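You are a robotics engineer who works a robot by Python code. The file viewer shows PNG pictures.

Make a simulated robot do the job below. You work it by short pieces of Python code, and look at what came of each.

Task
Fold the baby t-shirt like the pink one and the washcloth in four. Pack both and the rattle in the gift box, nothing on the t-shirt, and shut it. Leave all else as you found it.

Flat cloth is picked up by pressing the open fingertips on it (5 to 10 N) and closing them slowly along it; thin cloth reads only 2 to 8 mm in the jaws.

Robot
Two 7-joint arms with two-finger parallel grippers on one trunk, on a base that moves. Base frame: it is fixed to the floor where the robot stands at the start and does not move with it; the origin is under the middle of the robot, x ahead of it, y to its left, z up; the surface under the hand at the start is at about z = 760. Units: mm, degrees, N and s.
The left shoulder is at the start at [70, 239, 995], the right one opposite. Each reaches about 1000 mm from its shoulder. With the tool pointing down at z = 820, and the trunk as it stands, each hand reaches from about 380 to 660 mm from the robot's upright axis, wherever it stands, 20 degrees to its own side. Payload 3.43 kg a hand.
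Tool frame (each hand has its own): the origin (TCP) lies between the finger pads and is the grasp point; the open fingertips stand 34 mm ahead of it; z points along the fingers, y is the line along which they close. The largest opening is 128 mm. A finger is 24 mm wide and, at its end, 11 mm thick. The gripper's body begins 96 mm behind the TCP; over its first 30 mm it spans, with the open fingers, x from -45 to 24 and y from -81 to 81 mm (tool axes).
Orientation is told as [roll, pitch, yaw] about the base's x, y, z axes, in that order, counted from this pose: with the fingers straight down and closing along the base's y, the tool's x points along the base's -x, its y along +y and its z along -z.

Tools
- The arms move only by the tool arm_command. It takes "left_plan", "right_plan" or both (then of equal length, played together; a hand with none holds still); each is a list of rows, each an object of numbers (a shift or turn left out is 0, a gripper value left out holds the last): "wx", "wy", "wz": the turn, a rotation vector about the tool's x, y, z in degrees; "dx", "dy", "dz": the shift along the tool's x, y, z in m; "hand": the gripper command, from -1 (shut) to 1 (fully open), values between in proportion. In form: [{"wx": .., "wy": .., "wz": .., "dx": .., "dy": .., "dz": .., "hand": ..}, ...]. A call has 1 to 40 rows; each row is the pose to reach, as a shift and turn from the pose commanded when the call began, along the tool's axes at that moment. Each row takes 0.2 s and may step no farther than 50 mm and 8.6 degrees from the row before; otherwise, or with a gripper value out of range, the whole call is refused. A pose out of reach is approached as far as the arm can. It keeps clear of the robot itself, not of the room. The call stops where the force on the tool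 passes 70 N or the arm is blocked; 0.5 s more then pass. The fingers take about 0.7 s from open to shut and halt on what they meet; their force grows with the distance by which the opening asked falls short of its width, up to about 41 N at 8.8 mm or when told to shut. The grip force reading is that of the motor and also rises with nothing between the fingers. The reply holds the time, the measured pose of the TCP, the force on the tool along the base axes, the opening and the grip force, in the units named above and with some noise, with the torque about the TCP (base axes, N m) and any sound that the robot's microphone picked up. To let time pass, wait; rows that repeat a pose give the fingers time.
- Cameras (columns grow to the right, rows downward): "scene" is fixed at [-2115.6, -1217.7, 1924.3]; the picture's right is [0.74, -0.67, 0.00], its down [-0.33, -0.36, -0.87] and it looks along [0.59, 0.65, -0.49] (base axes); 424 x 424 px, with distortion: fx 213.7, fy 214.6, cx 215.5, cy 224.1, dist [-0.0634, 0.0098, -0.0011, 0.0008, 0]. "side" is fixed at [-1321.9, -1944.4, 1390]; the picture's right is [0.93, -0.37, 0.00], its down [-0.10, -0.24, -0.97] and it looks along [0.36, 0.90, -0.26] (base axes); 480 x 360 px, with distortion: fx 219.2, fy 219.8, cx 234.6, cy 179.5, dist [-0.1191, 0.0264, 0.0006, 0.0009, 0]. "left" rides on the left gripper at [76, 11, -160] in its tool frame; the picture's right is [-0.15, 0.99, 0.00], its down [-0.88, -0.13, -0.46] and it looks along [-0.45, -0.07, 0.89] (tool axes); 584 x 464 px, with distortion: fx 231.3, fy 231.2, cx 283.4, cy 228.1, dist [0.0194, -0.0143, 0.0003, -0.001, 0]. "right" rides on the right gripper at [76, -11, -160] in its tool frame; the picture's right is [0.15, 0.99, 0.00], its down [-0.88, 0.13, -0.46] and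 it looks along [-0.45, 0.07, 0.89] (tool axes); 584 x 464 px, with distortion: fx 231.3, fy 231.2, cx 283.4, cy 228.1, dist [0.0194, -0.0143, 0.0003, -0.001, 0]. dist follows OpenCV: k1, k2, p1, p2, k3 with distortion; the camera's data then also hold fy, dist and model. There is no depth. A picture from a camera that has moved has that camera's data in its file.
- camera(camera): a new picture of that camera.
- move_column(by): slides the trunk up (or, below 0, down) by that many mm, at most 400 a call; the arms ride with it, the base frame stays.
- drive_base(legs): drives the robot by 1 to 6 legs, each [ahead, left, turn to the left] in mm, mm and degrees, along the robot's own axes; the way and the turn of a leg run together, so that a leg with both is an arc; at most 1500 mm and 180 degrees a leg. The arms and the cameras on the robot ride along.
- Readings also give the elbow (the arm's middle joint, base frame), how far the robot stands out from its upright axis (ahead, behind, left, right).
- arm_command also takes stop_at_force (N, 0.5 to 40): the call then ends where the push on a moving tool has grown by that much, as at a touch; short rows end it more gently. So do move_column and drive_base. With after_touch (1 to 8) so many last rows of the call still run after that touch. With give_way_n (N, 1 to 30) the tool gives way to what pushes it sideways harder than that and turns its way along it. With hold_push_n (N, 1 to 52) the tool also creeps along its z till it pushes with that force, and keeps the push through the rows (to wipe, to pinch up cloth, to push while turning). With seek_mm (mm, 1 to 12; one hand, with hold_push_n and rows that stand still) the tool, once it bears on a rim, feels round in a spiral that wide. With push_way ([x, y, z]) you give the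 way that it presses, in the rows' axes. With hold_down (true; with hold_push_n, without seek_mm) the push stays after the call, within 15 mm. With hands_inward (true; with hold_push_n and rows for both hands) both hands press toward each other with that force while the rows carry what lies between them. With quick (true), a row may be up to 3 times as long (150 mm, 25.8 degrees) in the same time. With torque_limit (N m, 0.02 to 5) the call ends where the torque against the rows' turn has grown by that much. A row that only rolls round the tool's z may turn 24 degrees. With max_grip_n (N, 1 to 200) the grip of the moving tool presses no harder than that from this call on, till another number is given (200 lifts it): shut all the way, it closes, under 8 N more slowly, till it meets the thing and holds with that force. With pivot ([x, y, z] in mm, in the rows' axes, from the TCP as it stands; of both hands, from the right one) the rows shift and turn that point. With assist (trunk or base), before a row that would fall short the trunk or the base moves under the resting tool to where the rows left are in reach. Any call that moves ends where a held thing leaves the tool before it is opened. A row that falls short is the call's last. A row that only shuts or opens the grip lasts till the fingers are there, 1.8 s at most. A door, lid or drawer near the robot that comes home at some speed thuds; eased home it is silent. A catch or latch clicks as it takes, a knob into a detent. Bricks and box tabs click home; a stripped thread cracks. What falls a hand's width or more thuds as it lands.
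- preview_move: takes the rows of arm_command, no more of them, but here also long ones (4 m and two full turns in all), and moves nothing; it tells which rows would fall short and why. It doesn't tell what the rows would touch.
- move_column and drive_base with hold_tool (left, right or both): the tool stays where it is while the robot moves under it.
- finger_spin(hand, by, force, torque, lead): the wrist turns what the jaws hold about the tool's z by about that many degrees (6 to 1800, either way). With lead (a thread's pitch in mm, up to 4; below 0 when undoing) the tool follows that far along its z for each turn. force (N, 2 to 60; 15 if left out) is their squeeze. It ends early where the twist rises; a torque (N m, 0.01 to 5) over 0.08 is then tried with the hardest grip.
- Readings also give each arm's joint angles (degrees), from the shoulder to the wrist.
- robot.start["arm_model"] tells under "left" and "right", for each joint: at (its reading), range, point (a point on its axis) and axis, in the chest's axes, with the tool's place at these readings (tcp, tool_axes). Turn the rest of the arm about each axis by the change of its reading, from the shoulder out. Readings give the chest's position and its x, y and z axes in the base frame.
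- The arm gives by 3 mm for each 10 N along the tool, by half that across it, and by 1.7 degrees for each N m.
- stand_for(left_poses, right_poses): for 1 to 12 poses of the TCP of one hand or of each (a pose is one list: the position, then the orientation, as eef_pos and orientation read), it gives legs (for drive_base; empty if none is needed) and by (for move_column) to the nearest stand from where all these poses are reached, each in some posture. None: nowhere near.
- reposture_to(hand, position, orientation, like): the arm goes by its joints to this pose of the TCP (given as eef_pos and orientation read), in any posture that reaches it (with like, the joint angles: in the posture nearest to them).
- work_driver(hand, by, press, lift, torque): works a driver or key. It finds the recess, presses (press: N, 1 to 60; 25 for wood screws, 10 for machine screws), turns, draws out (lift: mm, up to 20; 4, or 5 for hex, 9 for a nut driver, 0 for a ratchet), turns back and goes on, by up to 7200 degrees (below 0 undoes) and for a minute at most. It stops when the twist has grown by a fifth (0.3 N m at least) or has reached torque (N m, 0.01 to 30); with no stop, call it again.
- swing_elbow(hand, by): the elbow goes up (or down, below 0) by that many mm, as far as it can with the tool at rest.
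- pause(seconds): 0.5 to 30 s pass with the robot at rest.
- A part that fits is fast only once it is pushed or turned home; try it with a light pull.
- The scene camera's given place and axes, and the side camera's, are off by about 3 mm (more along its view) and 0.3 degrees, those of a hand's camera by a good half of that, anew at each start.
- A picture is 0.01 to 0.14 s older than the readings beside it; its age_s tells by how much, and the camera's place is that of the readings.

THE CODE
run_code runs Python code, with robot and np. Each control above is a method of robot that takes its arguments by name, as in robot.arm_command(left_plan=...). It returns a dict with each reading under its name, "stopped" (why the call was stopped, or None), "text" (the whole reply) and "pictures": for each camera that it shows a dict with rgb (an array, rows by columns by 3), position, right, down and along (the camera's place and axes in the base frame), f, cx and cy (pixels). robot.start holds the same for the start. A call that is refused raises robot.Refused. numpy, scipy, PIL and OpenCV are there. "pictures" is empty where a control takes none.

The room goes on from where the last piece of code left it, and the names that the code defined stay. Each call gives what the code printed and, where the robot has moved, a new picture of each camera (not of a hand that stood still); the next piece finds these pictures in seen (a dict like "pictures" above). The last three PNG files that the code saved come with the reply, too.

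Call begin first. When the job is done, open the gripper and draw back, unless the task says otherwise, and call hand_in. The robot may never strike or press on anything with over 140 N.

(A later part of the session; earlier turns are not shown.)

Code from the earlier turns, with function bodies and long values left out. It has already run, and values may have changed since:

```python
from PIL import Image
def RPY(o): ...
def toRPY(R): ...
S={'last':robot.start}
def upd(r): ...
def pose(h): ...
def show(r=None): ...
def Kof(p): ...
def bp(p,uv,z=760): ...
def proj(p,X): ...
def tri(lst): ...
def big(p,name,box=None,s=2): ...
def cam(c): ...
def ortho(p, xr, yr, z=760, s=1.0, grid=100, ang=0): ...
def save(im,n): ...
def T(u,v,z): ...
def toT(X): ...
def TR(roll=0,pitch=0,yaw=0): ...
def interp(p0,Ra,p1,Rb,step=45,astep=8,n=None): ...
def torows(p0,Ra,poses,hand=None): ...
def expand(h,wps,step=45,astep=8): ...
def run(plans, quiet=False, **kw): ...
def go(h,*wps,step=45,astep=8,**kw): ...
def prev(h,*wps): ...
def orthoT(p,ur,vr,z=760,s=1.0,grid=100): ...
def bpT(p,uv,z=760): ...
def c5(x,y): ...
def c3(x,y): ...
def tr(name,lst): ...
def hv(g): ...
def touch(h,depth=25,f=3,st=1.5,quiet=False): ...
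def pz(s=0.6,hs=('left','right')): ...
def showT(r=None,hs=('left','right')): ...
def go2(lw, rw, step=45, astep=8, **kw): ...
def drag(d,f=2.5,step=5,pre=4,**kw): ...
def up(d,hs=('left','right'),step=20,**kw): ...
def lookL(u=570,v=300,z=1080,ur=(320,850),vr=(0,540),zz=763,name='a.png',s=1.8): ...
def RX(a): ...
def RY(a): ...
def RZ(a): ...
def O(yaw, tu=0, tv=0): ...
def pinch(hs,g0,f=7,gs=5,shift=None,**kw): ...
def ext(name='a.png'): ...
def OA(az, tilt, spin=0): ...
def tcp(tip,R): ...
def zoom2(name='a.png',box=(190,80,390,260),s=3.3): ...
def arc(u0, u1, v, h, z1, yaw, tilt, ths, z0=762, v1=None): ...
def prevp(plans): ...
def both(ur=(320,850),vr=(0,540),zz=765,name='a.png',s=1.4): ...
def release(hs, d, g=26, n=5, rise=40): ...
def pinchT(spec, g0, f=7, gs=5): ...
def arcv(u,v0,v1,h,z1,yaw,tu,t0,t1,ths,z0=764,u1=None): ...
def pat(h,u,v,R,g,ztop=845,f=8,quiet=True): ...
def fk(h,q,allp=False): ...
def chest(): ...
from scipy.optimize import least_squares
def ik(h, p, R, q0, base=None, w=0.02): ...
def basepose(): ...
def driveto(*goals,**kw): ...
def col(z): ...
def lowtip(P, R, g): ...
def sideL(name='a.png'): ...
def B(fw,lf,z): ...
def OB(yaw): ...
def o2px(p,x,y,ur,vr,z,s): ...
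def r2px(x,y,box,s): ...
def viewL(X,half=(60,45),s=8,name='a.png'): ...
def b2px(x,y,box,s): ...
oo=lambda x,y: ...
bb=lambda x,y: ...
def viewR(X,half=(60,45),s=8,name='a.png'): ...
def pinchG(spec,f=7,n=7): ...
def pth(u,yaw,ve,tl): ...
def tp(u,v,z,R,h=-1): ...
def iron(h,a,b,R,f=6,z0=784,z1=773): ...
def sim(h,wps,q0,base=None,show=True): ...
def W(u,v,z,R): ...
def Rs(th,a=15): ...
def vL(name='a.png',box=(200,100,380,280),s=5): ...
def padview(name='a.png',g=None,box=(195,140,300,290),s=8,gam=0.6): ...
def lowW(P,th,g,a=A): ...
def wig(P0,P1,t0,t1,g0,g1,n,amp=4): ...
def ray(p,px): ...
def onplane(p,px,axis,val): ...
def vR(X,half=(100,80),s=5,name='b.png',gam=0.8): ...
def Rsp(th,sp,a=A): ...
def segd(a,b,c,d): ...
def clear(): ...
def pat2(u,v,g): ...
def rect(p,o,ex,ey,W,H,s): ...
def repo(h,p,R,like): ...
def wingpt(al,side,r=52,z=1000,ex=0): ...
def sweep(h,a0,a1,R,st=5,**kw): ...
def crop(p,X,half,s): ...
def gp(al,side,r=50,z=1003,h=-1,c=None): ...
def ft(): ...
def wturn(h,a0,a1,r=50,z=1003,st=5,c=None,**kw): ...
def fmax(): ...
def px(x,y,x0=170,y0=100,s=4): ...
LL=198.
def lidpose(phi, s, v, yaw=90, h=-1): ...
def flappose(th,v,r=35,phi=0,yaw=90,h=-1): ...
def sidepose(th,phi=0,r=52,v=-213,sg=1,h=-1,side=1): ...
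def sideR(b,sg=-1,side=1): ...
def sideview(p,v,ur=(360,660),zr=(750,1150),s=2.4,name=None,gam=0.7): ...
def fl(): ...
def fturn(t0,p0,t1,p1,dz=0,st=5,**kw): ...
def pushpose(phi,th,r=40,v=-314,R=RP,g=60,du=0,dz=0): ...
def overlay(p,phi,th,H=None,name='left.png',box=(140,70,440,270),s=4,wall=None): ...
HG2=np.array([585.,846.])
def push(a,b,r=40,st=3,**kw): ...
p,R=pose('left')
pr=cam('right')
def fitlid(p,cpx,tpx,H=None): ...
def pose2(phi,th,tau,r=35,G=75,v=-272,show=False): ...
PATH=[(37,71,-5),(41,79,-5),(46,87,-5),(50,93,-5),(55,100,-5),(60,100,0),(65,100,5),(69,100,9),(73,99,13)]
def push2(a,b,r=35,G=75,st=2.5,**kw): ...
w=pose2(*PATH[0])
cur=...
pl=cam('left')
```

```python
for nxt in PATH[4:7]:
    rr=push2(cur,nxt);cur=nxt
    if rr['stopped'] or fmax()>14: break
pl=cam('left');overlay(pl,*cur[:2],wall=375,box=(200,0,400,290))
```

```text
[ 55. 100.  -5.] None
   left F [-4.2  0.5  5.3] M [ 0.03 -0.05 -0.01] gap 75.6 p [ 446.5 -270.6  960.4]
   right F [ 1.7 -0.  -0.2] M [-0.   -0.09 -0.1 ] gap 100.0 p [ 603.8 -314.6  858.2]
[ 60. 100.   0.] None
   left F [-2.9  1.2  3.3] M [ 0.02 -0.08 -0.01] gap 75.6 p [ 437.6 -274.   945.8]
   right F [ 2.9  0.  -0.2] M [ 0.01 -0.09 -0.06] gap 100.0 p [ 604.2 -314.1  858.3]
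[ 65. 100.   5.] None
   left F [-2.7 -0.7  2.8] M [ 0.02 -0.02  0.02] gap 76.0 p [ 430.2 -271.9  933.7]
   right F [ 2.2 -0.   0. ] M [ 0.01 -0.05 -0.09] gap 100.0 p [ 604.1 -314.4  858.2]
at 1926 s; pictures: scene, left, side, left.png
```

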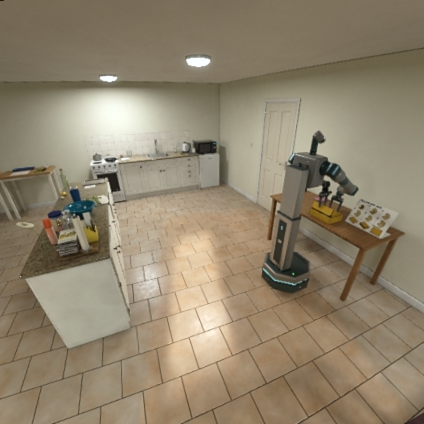

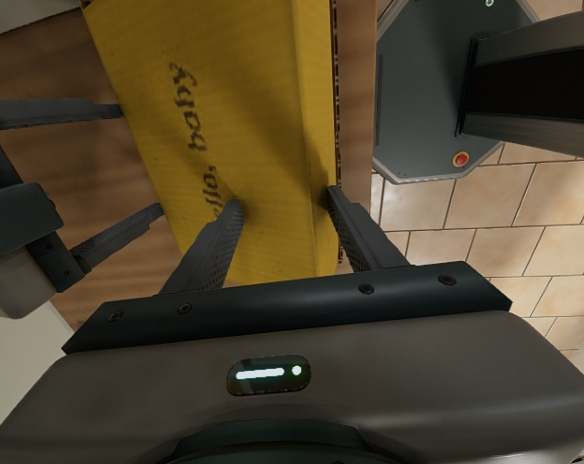

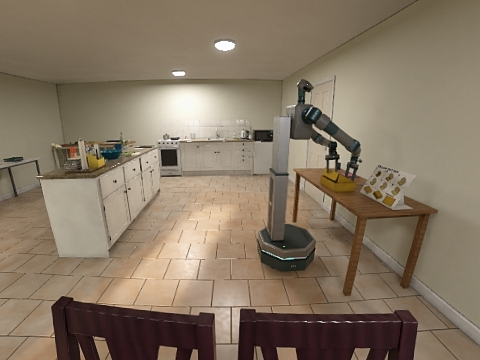

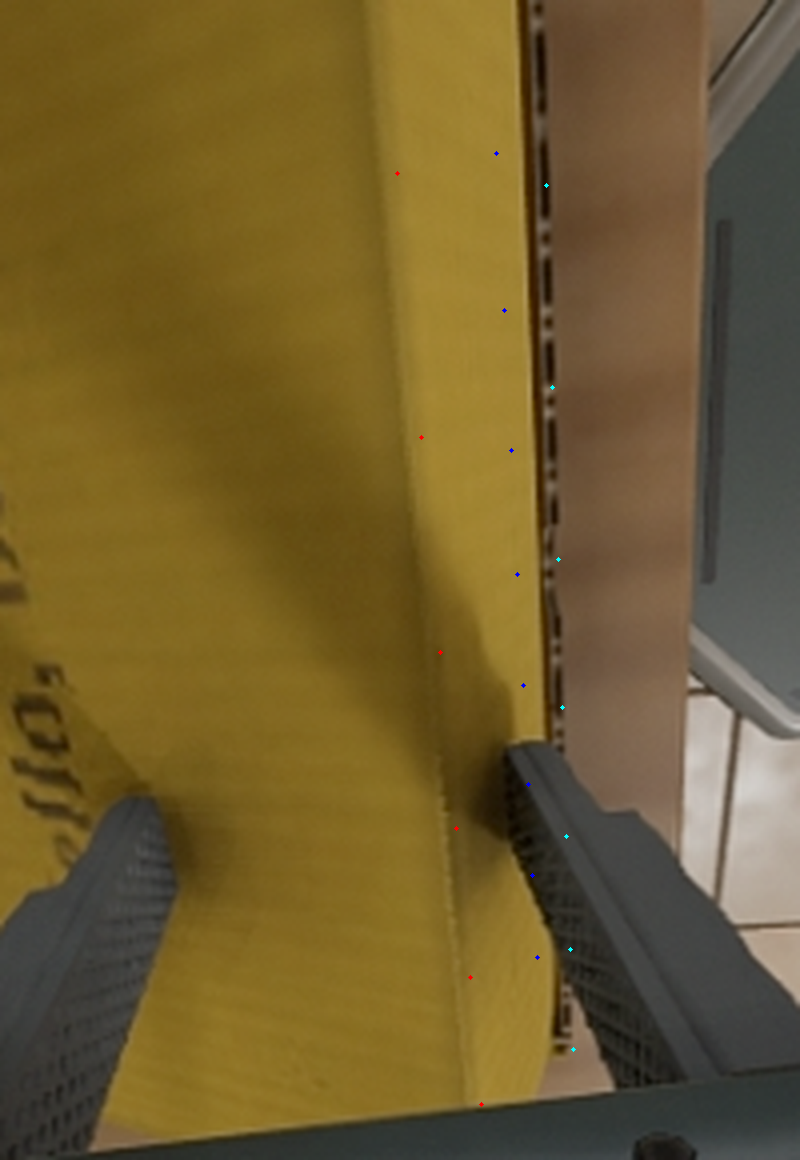

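```python
for nxt in ((67,102,7),(70,102,10),(73,101,13),(76,99,16)):
    rr=push2(cur,nxt,st=1.5);cur=nxt
    if rr['stopped'] or fmax()>12: break
pl=cam('left');overlay(pl,*cur[:2],wall=375,box=(200,0,400,290))
```

```text
[ 67. 102.   7.] None
   left F [-2.8 -0.7  2.2] M [-0.02  0.08  0.05] gap 76.0 p [ 426.3 -271.5  927.2]
   right F [ 2.2 -0.1 -0.3] M [-0.03 -0.04 -0.11] gap 100.0 p [ 604.3 -314.3  858.3]
[ 70. 102.  10.] None
   left F [-3.3  0.8  1.6] M [ 0.06  0.12 -0.03] gap 75.9 p [ 423.3 -272.2  918. ]
   right F [ 2.8  0.4 -0.4] M [-0.03 -0.09 -0.16] gap 100.0 p [ 604.4 -314.2  858.3]
[ 73. 101.  13.] None
   left F [-2.7 -1.   1.2] M [-0.08  0.14 -0.02] gap 75.9 p [ 420.  -271.4  912.5]
   right F [ 2.8 -0.1 -0.6] M [-0.03 -0.1  -0.11] gap 100.0 p [ 604.3 -314.4  858.3]
[76. 99. 16.] None
   left F [-1.8  0.4  1.5] M [0.03 0.02 0.02] gap 75.8 p [ 415.8 -273.1  902.1]
   right F [ 2.7 -0.2 -0.4] M [-0.01 -0.08 -0.12] gap 100.0 p [ 604.4 -314.3  858.2]
at 1933 s; pictures: scene, left, side, left.png
```

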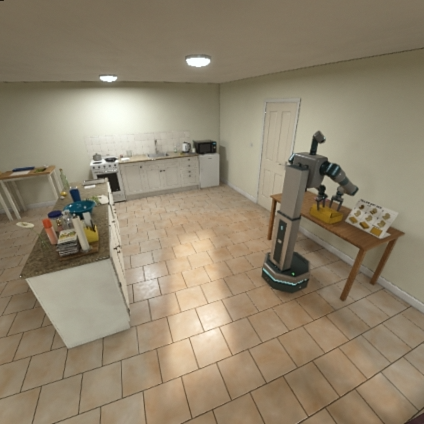

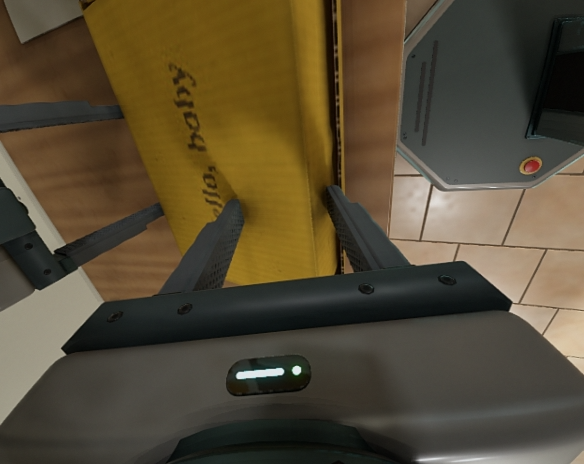

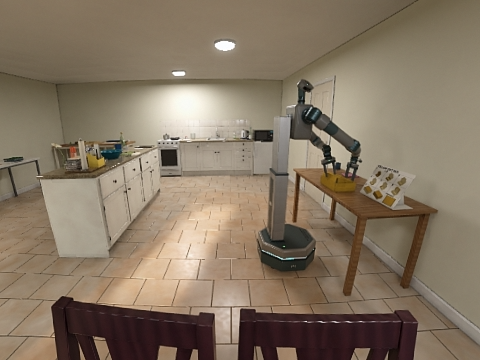

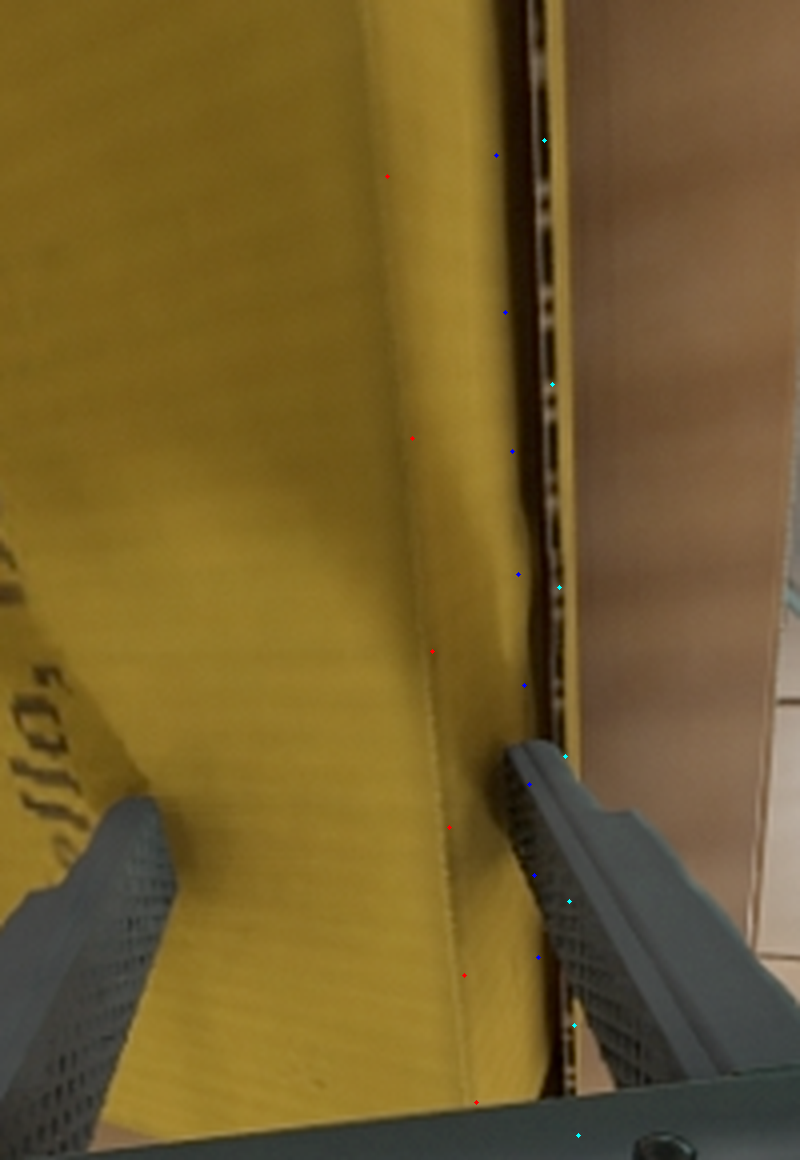

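```python
def pose3(phi,sh,tau,G,v=-272):
    a=np.radians(phi);R=O(90,tau)
    B=HG2+sh*np.array([-np.sin(a),np.cos(a)])+2.7*np.array([np.cos(a),np.sin(a)])
    return (tcp(T(B[0],v,B[1])+G/2*R[:,1],R),R,hv(G))
w=pose2(*cur,show=True);B=toT(w[0]+34*w[1][:,2]-37.5*w[1][:,1]);sh=np.hypot(B[0]-HG2[0],B[2]-HG2[1]);print(sh)
run({'left':[pose3(76.3,sh,16,g) for g in (79,83,87,91,95,99,103,107,107,107)]});ft()
pl=cam('left');overlay(pl,76,95,wall=375,box=(200,0,400,290),name='a.png')
for p0,p1 in ((76.3,80),(80,84),(84,87)):
    rr=run({'left':[pose3(x,sh,16,107) for x in np.linspace(p0,p1,5)[1:]]},stop_at_force=6);ft()
    if rr['stopped']: break
pl=cam('left');Image.fromarray(pl['rgb']).resize((1168,928),Image.LANCZOS).save('left.png')
```

```text
(76, 99, 16) edge [388.1 859.2] rear [ 460.2 -272.   879.9] rear clearance 0.9 flap tip [386.3 818.2]
129.32864240031537
left T [ 399.6 -271.4  896.4] [-16.4   0.   90.1] F [ 1.5 -0.2  1.3] gap 107.0 gf 0.6 J [  51   23 -102  120 -151   90   13] elb [ 379.   62. 1172.]
     | t 1934.8 | base [   0. -321.] -0.3 chest 1431.4 ['stops so far: 1, the hardest at 72 N']
   left F [ 1.2 -0.   1.3] M [ 0.01 -0.11  0.  ] gap 107.0 p [ 399.2 -271.4  896.3]
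   right F [-0.1 -0.2  0.1] M [-0.01 -0.03  0.  ] gap 100.0 p [ 603.8 -314.3  858.2]
left T [ 396.9 -270.7  890.7] [-16.1   0.   89.6] F [ 1.3 -0.4  2.8] gap 107.0 gf 0.9 J [  50   23 -103  119 -152   89   13] elb [ 378.   59. 1167.]
     | t 1936.6 | base [   0. -321.] -0.3 chest 1431.4 ['stops so far: 1, the hardest at 72 N']
   left F [0.4 0.  2. ] M [-0.02 -0.12  0.02] gap 106.9 p [ 396.7 -270.6  890.2]
   right F [0.1 0.2 0.1] M [ 0.01 -0.04  0.01] gap 100.0 p [ 603.8 -314.3  858.2]
left T [ 395.8 -271.9  879.9] [-16.2  -0.1  90.3] F [-1.3 -0.5  1.7] gap 107.0 gf 0.0 J [  50   23 -103  118 -153   89   13] elb [ 377.   54. 1158.]
     | t 1938.4 | base [   0. -321.] -0.3 chest 1431.4 ['stops so far: 1, the hardest at 72 N']
   left F [-0.7  0.6  1.5] M [ 0.01 -0.11  0.02] gap 107.0 p [ 395.8 -271.9  879.6]
   right F [ 0.2 -0.3 -0.1] M [ 0.    0.03 -0.02] gap 100.0 p [ 603.8 -314.3  858.2]
left T [ 396.2 -273.4  872.6] [-15.8   0.1  89.9] F [-1.   0.4  1.7] gap 107.1 gf 0.6 J [  49   23 -103  117 -153   88   13] elb [ 373.   58. 1162.]
     | t 1940.3 | base [   0. -321.] -0.3 chest 1431.4 ['stops so far: 1, the hardest at 72 N']
   left F [0.4 0.7 1.4] M [-0.   -0.09  0.03] gap 107.1 p [ 396.  -273.4  872.2]
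   right F [-0.1 -0.1  0.2] M [-0.   -0.02  0.01] gap 100.0 p [ 603.8 -314.3  858.2]
at 1941 s; pictures: scene, left, side, a.png, left.png
```

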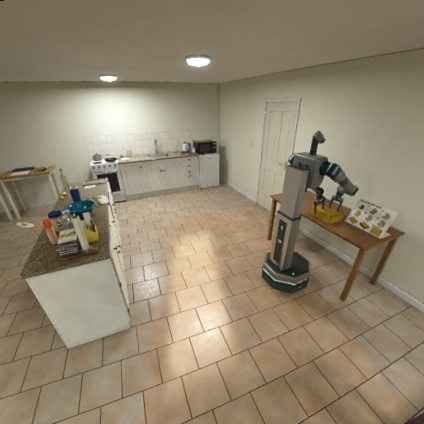

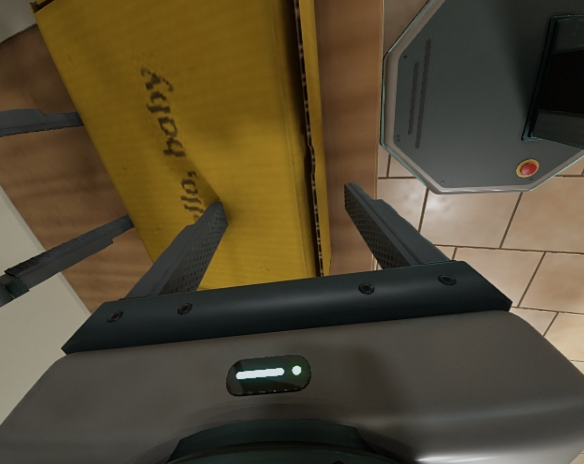

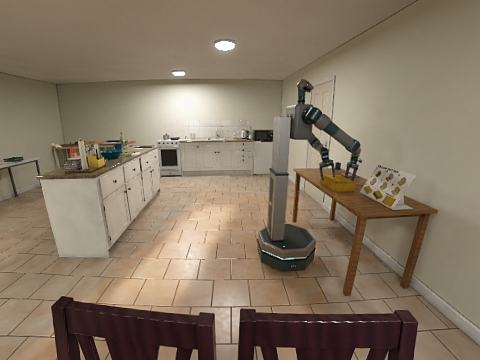

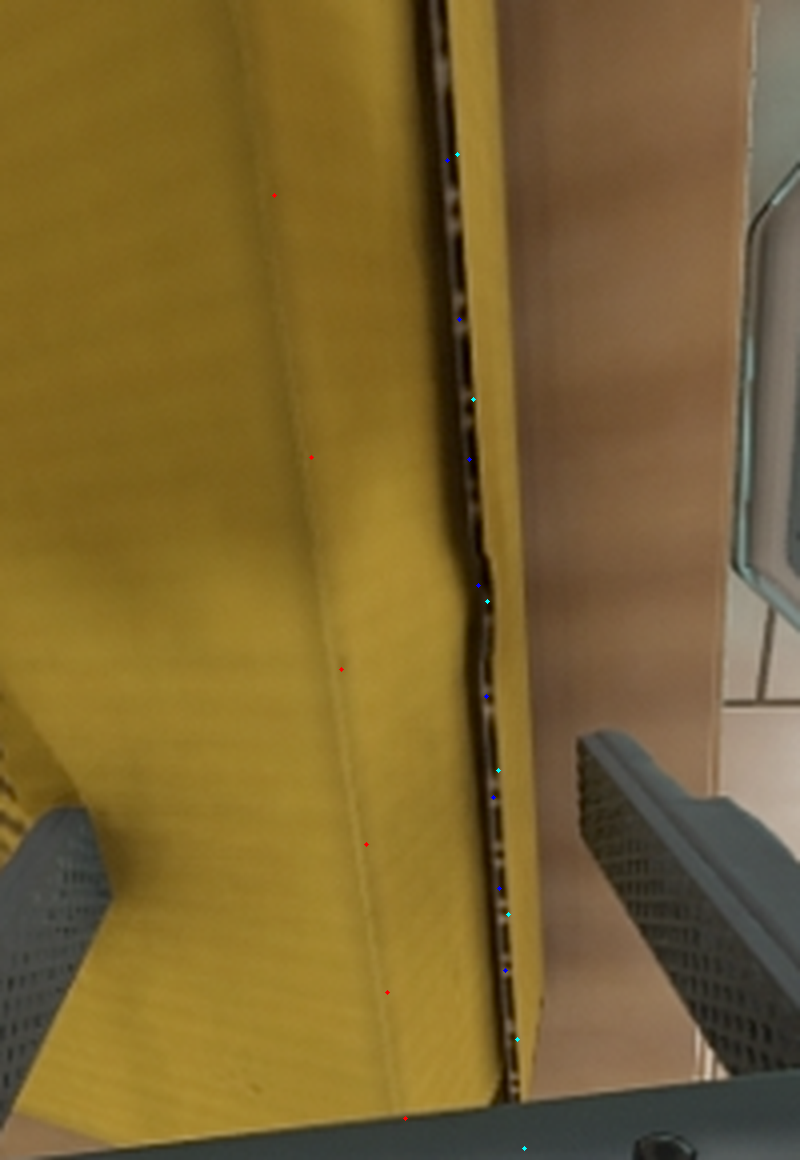

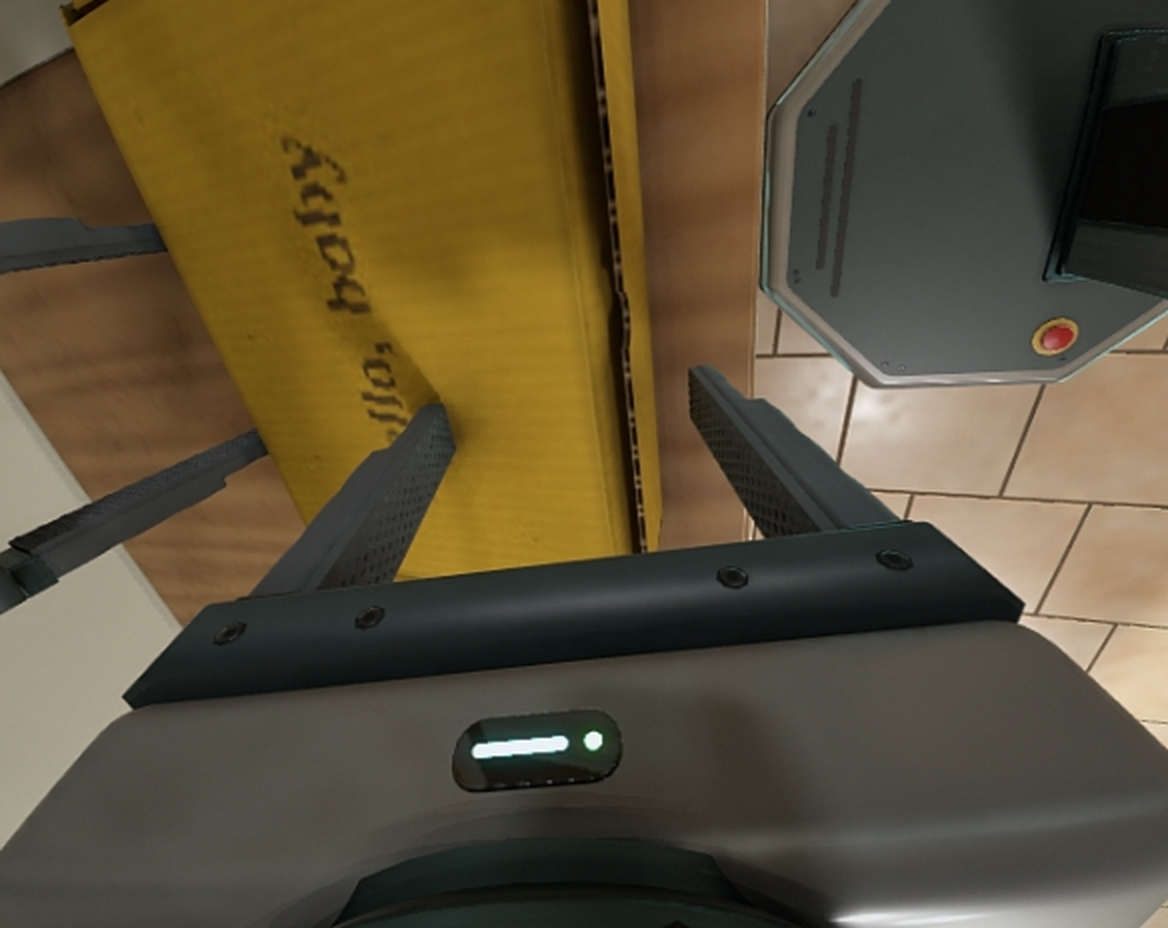

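```python
ph=87
for p1 in (88.5,90,91,92,93,94):
    rr=run({'left':[pose3(x,sh,16,107) for x in np.linspace(ph,p1,3)[1:]]},stop_at_force=5);ph=p1;ft()
    if rr['stopped'] or S['last']['left_mean force'][2]>5: break
pl=cam('left');Image.fromarray(pl['rgb']).resize((1168,928),Image.LANCZOS).save('left.png')
pr=cam('right');Image.fromarray(pr['rgb']).resize((1168,928),Image.LANCZOS).save('right.png')
```

```text
left T [ 394.6 -272.5  872.3] [-15.9   0.2  90.3] F [ 0.5 -0.7  2. ] gap 107.1 gf 0.6 J [  49   23 -103  117 -153   88   13] elb [ 369.   60. 1162.]
     | t 1941.6 | base [   0. -321.] -0.3 chest 1431.4 ['stops so far: 1, the hardest at 72 N']
   left F [ 0.4 -1.1  1.7] M [ 0.02 -0.1  -0.09] gap 107.1 p [ 393.8 -271.3  870.9]
   right F [ 0.1  0.  -0.2] M [-0.05 -0.02  0.  ] gap 100.0 p [ 604.8 -314.2  858.6]
left T [ 394.2 -272.3  867.1] [-16.1  -0.3  89.8] F [-0.4  2.1  2.1] gap 107.0 gf 0.1 J [  49   23 -104  116 -154   87   13] elb [ 371.   59. 1155.]
     | t 1943.0 | base [   0. -321.] -0.3 chest 1431.4 ['stops so far: 1, the hardest at 72 N']
   left F [-0.5  0.6  1.4] M [-0.01 -0.06  0.03] gap 107.0 p [ 394.7 -272.   867.6]
   right F [-0.1  0.1  0. ] M [-0.05 -0.02 -0.02] gap 100.0 p [ 604.7 -314.   858.6]
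left T [ 395.3 -273.4  863.9] [-16.    0.2  89.8] F [-0.8 -1.2  0.8] gap 107.0 gf 0.3 J [  49   23 -104  116 -154   86   12] elb [ 365.   54. 1155.]
     | t 1944.5 | base [   0. -321.] -0.3 chest 1431.4 ['stops so far: 1, the hardest at 72 N']
   left F [ 0.4 -1.2  1.3] M [ 0.01 -0.09 -0.06] gap 107.0 p [ 395.3 -273.2  863.7]
   right F [-0.2 -0.2  0.1] M [-0.01  0.02  0.01] gap 100.0 p [ 604.8 -314.2  858.6]
left T [ 395.1 -271.9  862.6] [-16.3  -0.2  90. ] F [-0.1 -1.2  1.9] gap 107.0 gf 0.5 J [  48   23 -104  116 -154   87   13] elb [ 368.   55. 1153.]
     | t 1946.0 | base [   0. -321.] -0.3 chest 1431.4 ['stops so far: 1, the hardest at 72 N']
   left F [-0.1 -0.4  1. ] M [-0.03 -0.07 -0.04] gap 107.0 p [ 395.3 -271.7  862.4]
   right F [ 0.1 -0.1 -0.2] M [ 0.01 -0.01 -0.03] gap 100.0 p [ 604.8 -314.2  858.6]
left T [ 395.3 -270.7  860.3] [-15.9   0.1  90.1] F [-0.4  1.2  3.5] gap 107.1 gf 0.9 J [  48   23 -104  116 -154   86   12] elb [ 368.   55. 1153.]
     | t 1947.3 | base [   0. -321.] -0.3 chest 1431.4 ['stops so far: 1, the hardest at 72 N']
   left F [0.  0.5 3.9] M [ 0.03 -0.25  0.02] gap 107.1 p [ 395.2 -270.6  860.1]
   right F [0.1 0.4 0.1] M [0.   0.02 0.02] gap 100.0 p [ 604.6 -314.   858.6]
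left T [ 393.2 -272.1  860.2] [-16.6  -0.1  90.6] F [0.1 0.3 1.1] gap 107.0 gf 0.1 J [  48   23 -104  116 -155   87   13] elb [ 366.   58. 1150.]
    stopped in row 2 (left hand): the force on the tool changed by as much as was asked; the commanded pose now li | t 1949.3 | base [   0. -321.] -0.3 chest 1429.7 ['stops so far: 1, the hardest at 72 N']
   left F [-0.2  0.6  2. ] M [ 0.04 -0.18  0.11] gap 107.1 p [ 393.9 -272.9  860.9]
   right F [-0.2 -0.1 -0.2] M [-0.   -0.06  0.  ] gap 100.0 p [ 604.7 -314.1  858.7]
at 1950 s; pictures: scene, left, side, left.png, right.png
```

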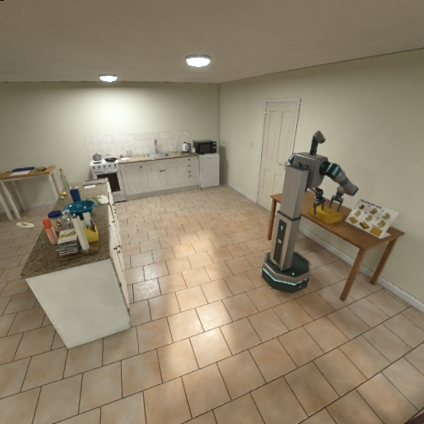

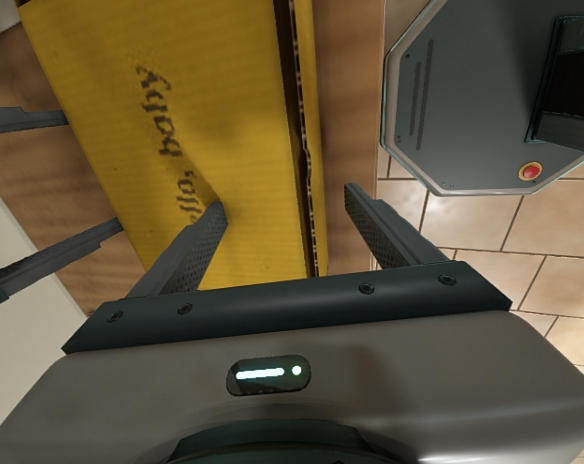

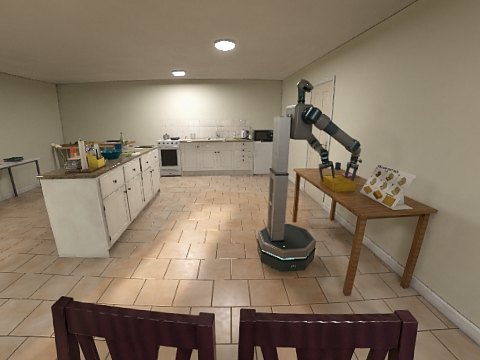

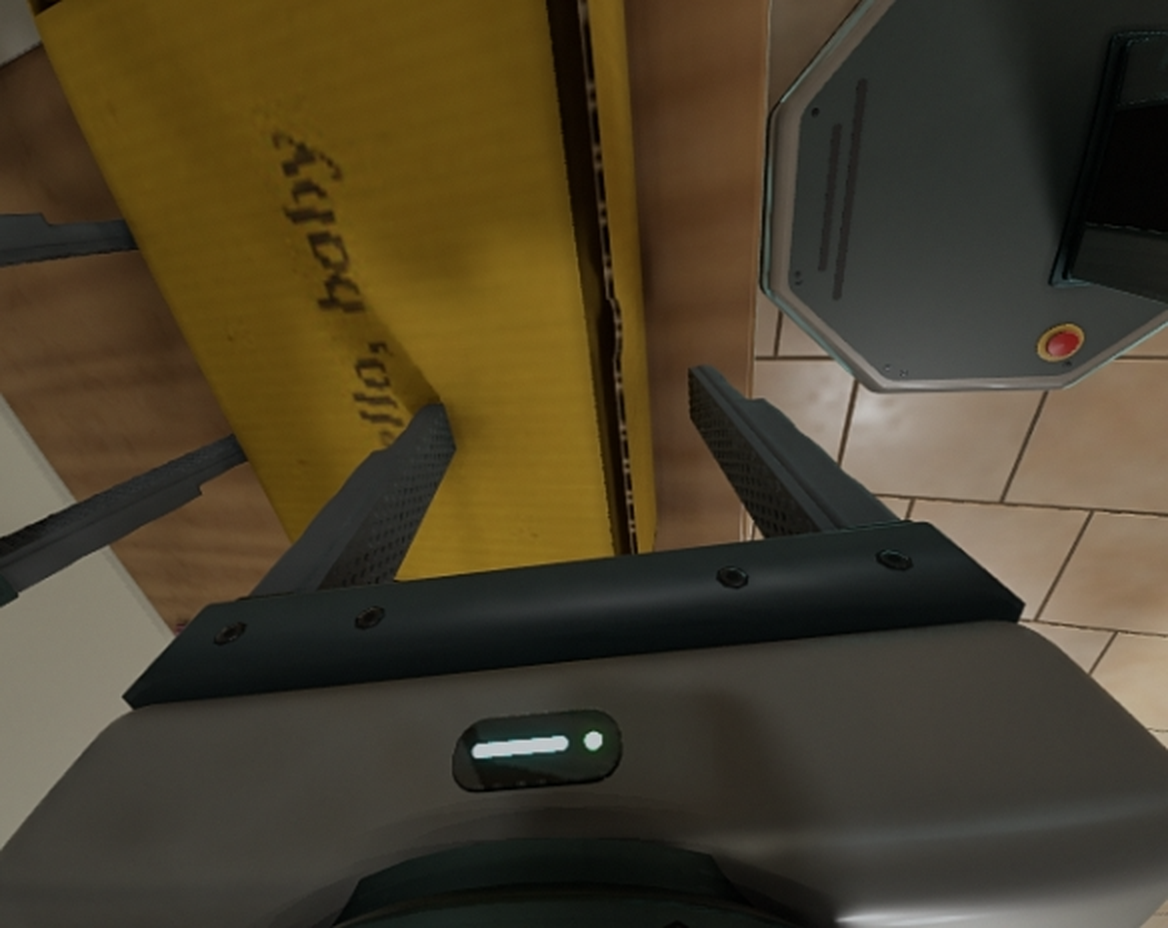

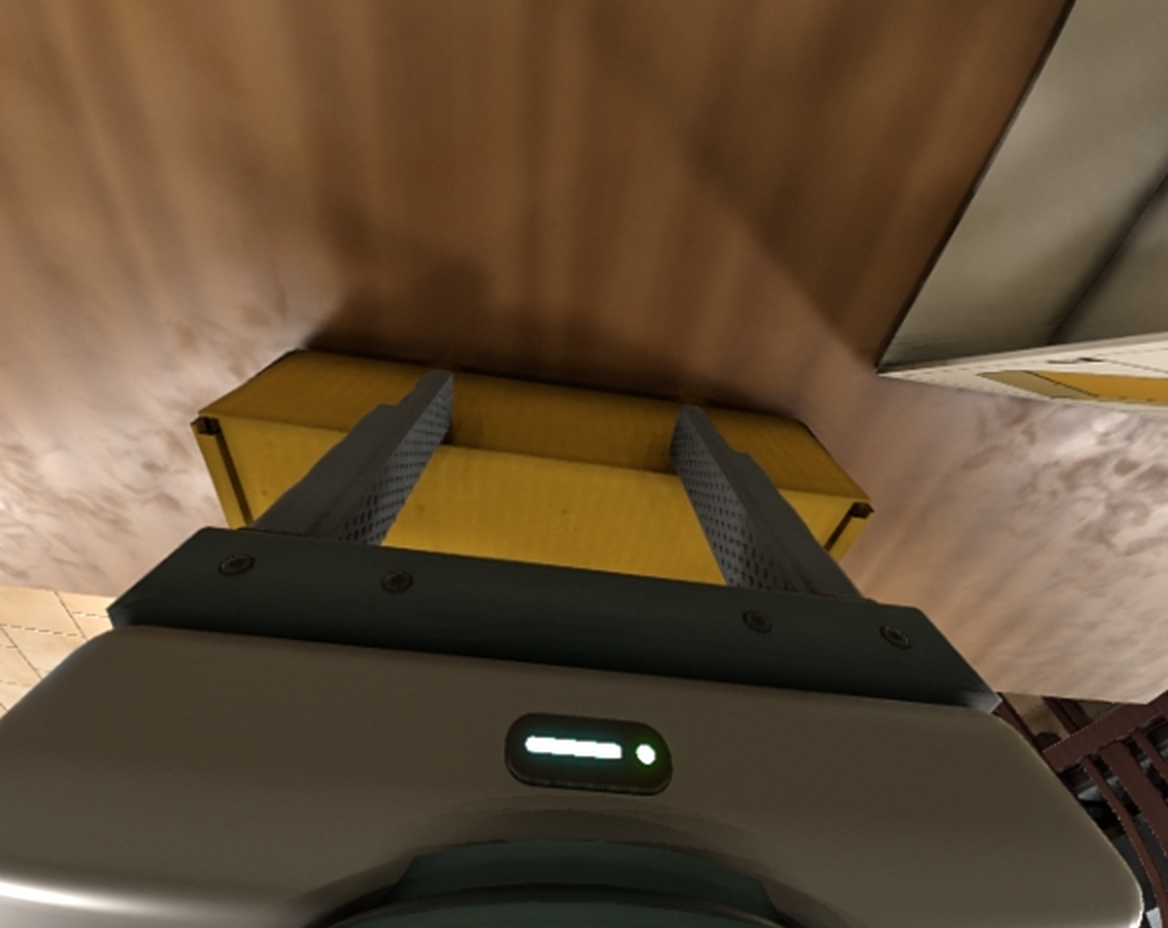

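```python
upd(robot.pause(seconds=4))
ph=92.5
for p1 in (91,89,86,82):
    rr=run({'left':[pose3(x,sh,16,107) for x in np.linspace(ph,p1,4)[1:]]},quiet=True);ph=p1;print(p1);ft()
pl=cam('left');Image.fromarray(pl['rgb']).resize((1168,928),Image.LANCZOS).save('left.png')
upd(robot.pause(seconds=5))
pl=cam('left');Image.fromarray(pl['rgb']).resize((1168,928),Image.LANCZOS).save('left2.png')
```

```text
91
   left F [ 0.  -0.1  0.1] M [-0.01 -0.01  0.01] gap 107.0 p [ 395.1 -273.2  862. ]
   right F [ 0.1  0.  -0.1] M [-0.02  0.02  0.  ] gap 100.0 p [ 604.8 -314.1  858.6]
89
   left F [ 0.  -0.3  0.1] M [-0.01  0.05 -0.04] gap 107.0 p [ 395.4 -271.   869.5]
   right F [ 0.   0.3 -0.1] M [-0.    0.01  0.01] gap 100.0 p [ 604.7 -314.   858.6]
86
   left F [-0.3 -0.1 -0.2] M [-0.01  0.03 -0.03] gap 107.0 p [ 395.5 -272.8  876.1]
   right F [-0.2  0.1 -0.2] M [-0.01 -0.01 -0.02] gap 100.0 p [ 604.7 -314.   858.6]
82
   left F [0.1 0.1 0.4] M [-0.    0.01  0.01] gap 107.0 p [ 394.7 -271.2  884.6]
   right F [0.2 0.2 0.1] M [0.01 0.01 0.01] gap 100.0 p [ 604.7 -314.   858.6]
at 1965 s; pictures: scene, left, side, left.png, left2.png
```

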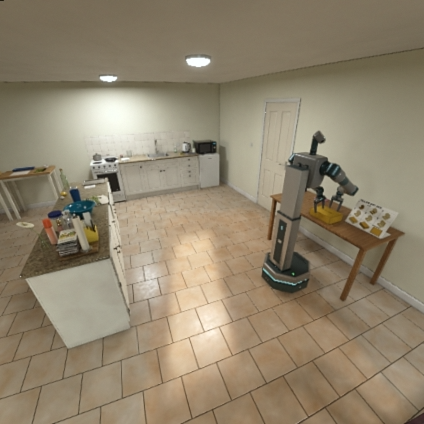

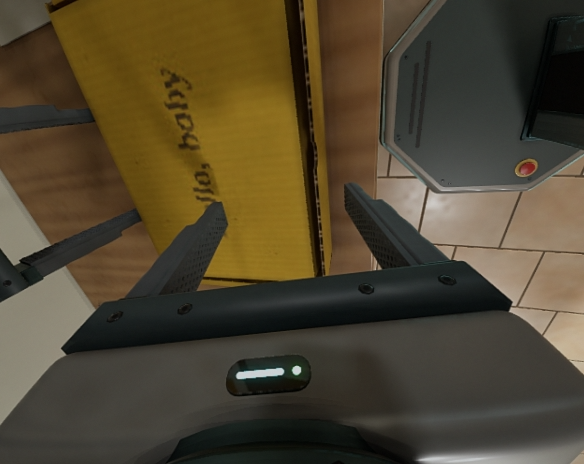

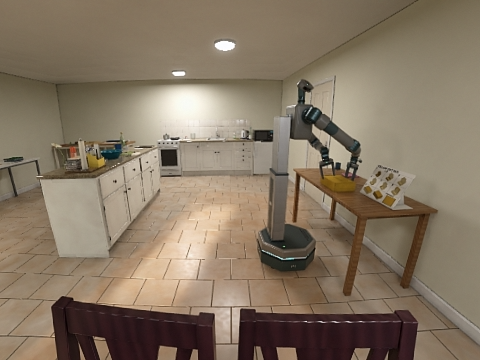

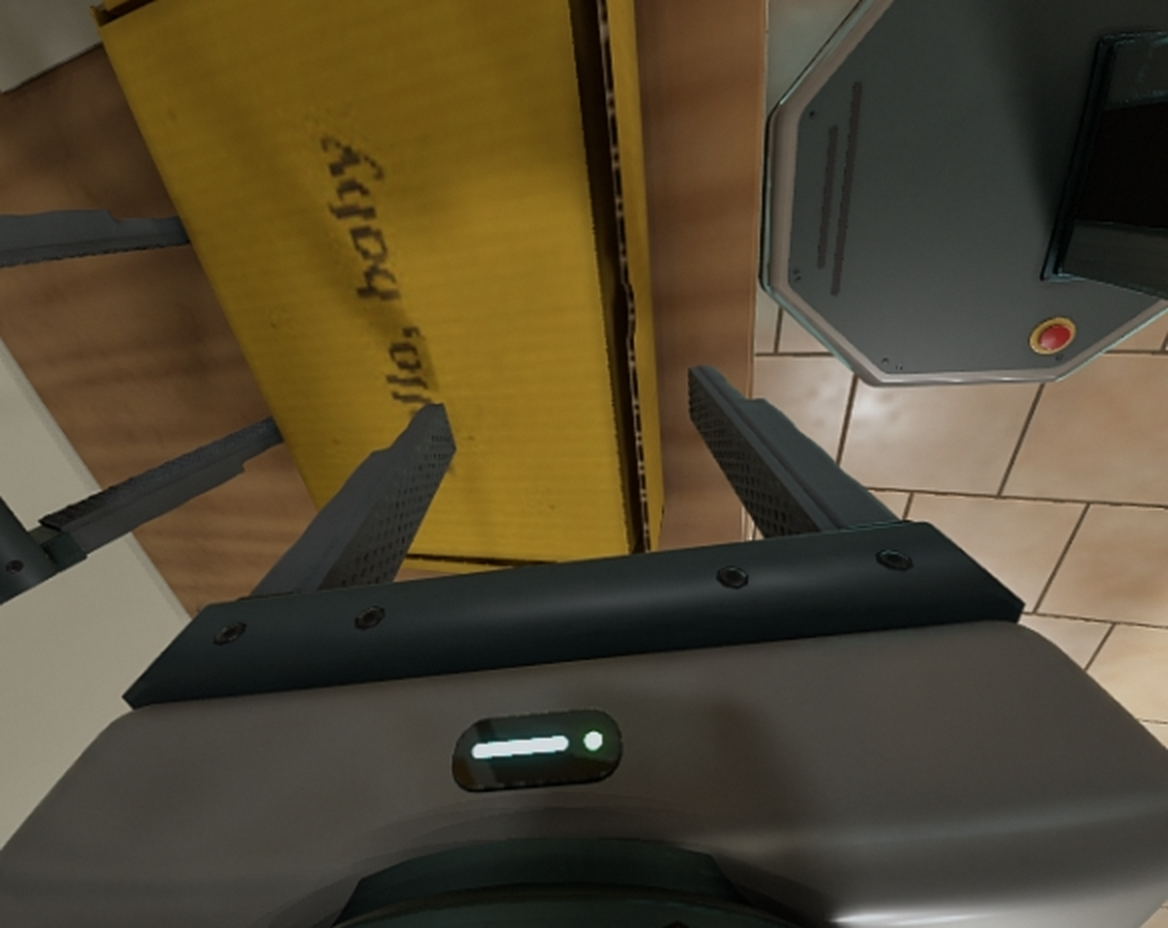

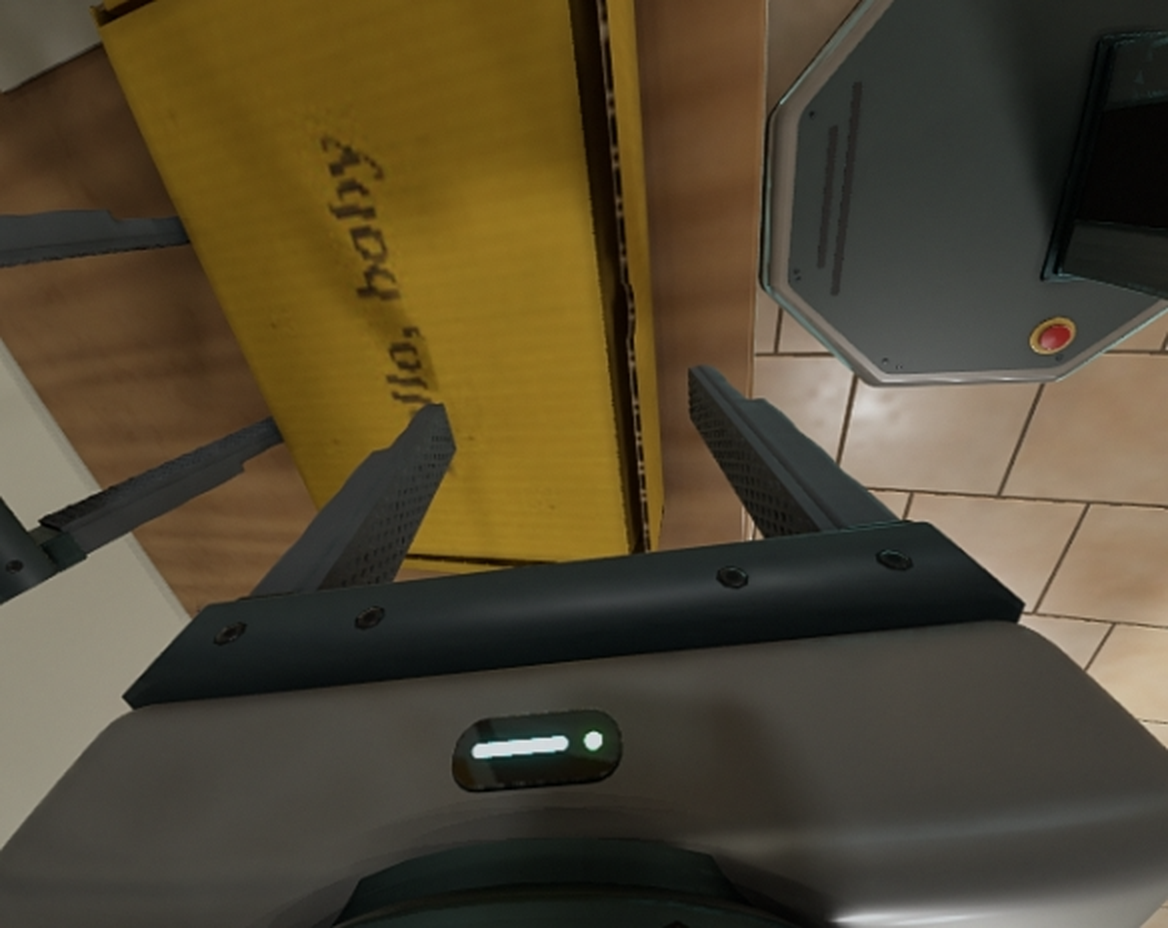

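```python
def pose4(u,z,tau=16,G=107,v=-272):
    R=O(90,tau);return (tcp(T(u,v,z)-G/2*R[:,1],R),R,hv(G))
go('left',pose4(358,829),step=5);ft()
go('left',pose4(369,829),step=3,stop_at_force=4);ft()
for u in (372,374,376,378,380):
    rr=go('left',pose4(u,829),step=1,quiet=True,stop_at_force=7);print(u,rr['stopped']);ft()
    if rr['stopped'] or abs(toT(S['last']['left_mean force'])[0])>7: break
pl=cam('left');Image.fromarray(pl['rgb']).resize((1168,928),Image.LANCZOS).save('left.png')
pr=cam('right');Image.fromarray(pr['rgb']).resize((1168,928),Image.LANCZOS).save('right.png')
```

```text
left T [ 400.5 -273.9  876.7] [-16.2  -0.2  89.9] F [-0.5 -1.   0.2] gap 107.0 gf 0.0 J [  50   23 -103  117 -152   88   12] elb [ 370.   55. 1159.]
     | t 1966.3 | base [   0. -321.] -0.3 chest 1429.8 ['stops so far: 1, the hardest at 72 N']
   left F [-0.3 -0.  -0.4] M [-0.01  0.01  0.02] gap 107.0 p [ 400.5 -273.9  876.6]
   right F [-0.3  0.3 -0.5] M [ 0.02 -0.02 -0.01] gap 100.0 p [ 604.8 -314.1  858.6]
left T [ 411.3 -270.4  876.3] [-15.9   0.3  89.9] F [-0.8 -0.2  0.3] gap 107.0 gf 0.1 J [  50   24 -102  116 -152   86   11] elb [ 377.   62. 1163.]
     | t 1968.2 | base [   0. -321.] -0.3 chest 1429.8 ['stops so far: 1, the hardest at 72 N']
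   left F [-0.  -0.1 -0.3] M [-0.01  0.05  0.01] gap 107.0 p [ 411.5 -270.4  876.4]
   right F [-0.1  0.2  0.1] M [-0.02 -0.03 -0.03] gap 100.0 p [ 604.8 -314.   858.6]
372 None
   left F [-0.2 -0.   0.5] M [-0.02 -0.02  0.01] gap 107.0 p [ 414.7 -272.3  876.8]
   right F [-0.2 -0.1 -0. ] M [ 0.05 -0.03  0.  ] gap 100.0 p [ 604.7 -314.   858.6]
374 None
   left F [ 0.  -0.   0.2] M [-0.01 -0.    0.  ] gap 107.0 p [ 417.4 -271.1  875.7]
   right F [ 0.2  0.1 -0.1] M [0.01 0.01 0.01] gap 100.0 p [ 604.8 -314.   858.6]
376 None
   left F [ 0.  -0.1 -0.4] M [-0.02 -0.08 -0.02] gap 107.0 p [ 417.3 -271.7  876.1]
   right F [ 0.1 -0.   0.4] M [0.   0.   0.01] gap 100.0 p [ 604.7 -314.   858.6]
378 None
   left F [-2.6  0.4 -0.7] M [0.01 0.11 0.05] gap 107.2 p [ 417.1 -271.9  876.7]
   right F [ 2.1 -0.2 -0.7] M [-0.01 -0.09 -0.07] gap 100.0 p [ 604.4 -313.6  858.7]
380 None
   left F [-5.9  0.2 -0. ] M [ 0.02  0.29 -0.02] gap 107.6 p [ 422.3 -272.4  876.6]
   right F [ 5.  -0.3 -0.2] M [-0.02 -0.2  -0.18] gap 100.0 p [ 605.3 -314.1  858.9]
at 1977 s; pictures: scene, left, side, left.png, right.png
```

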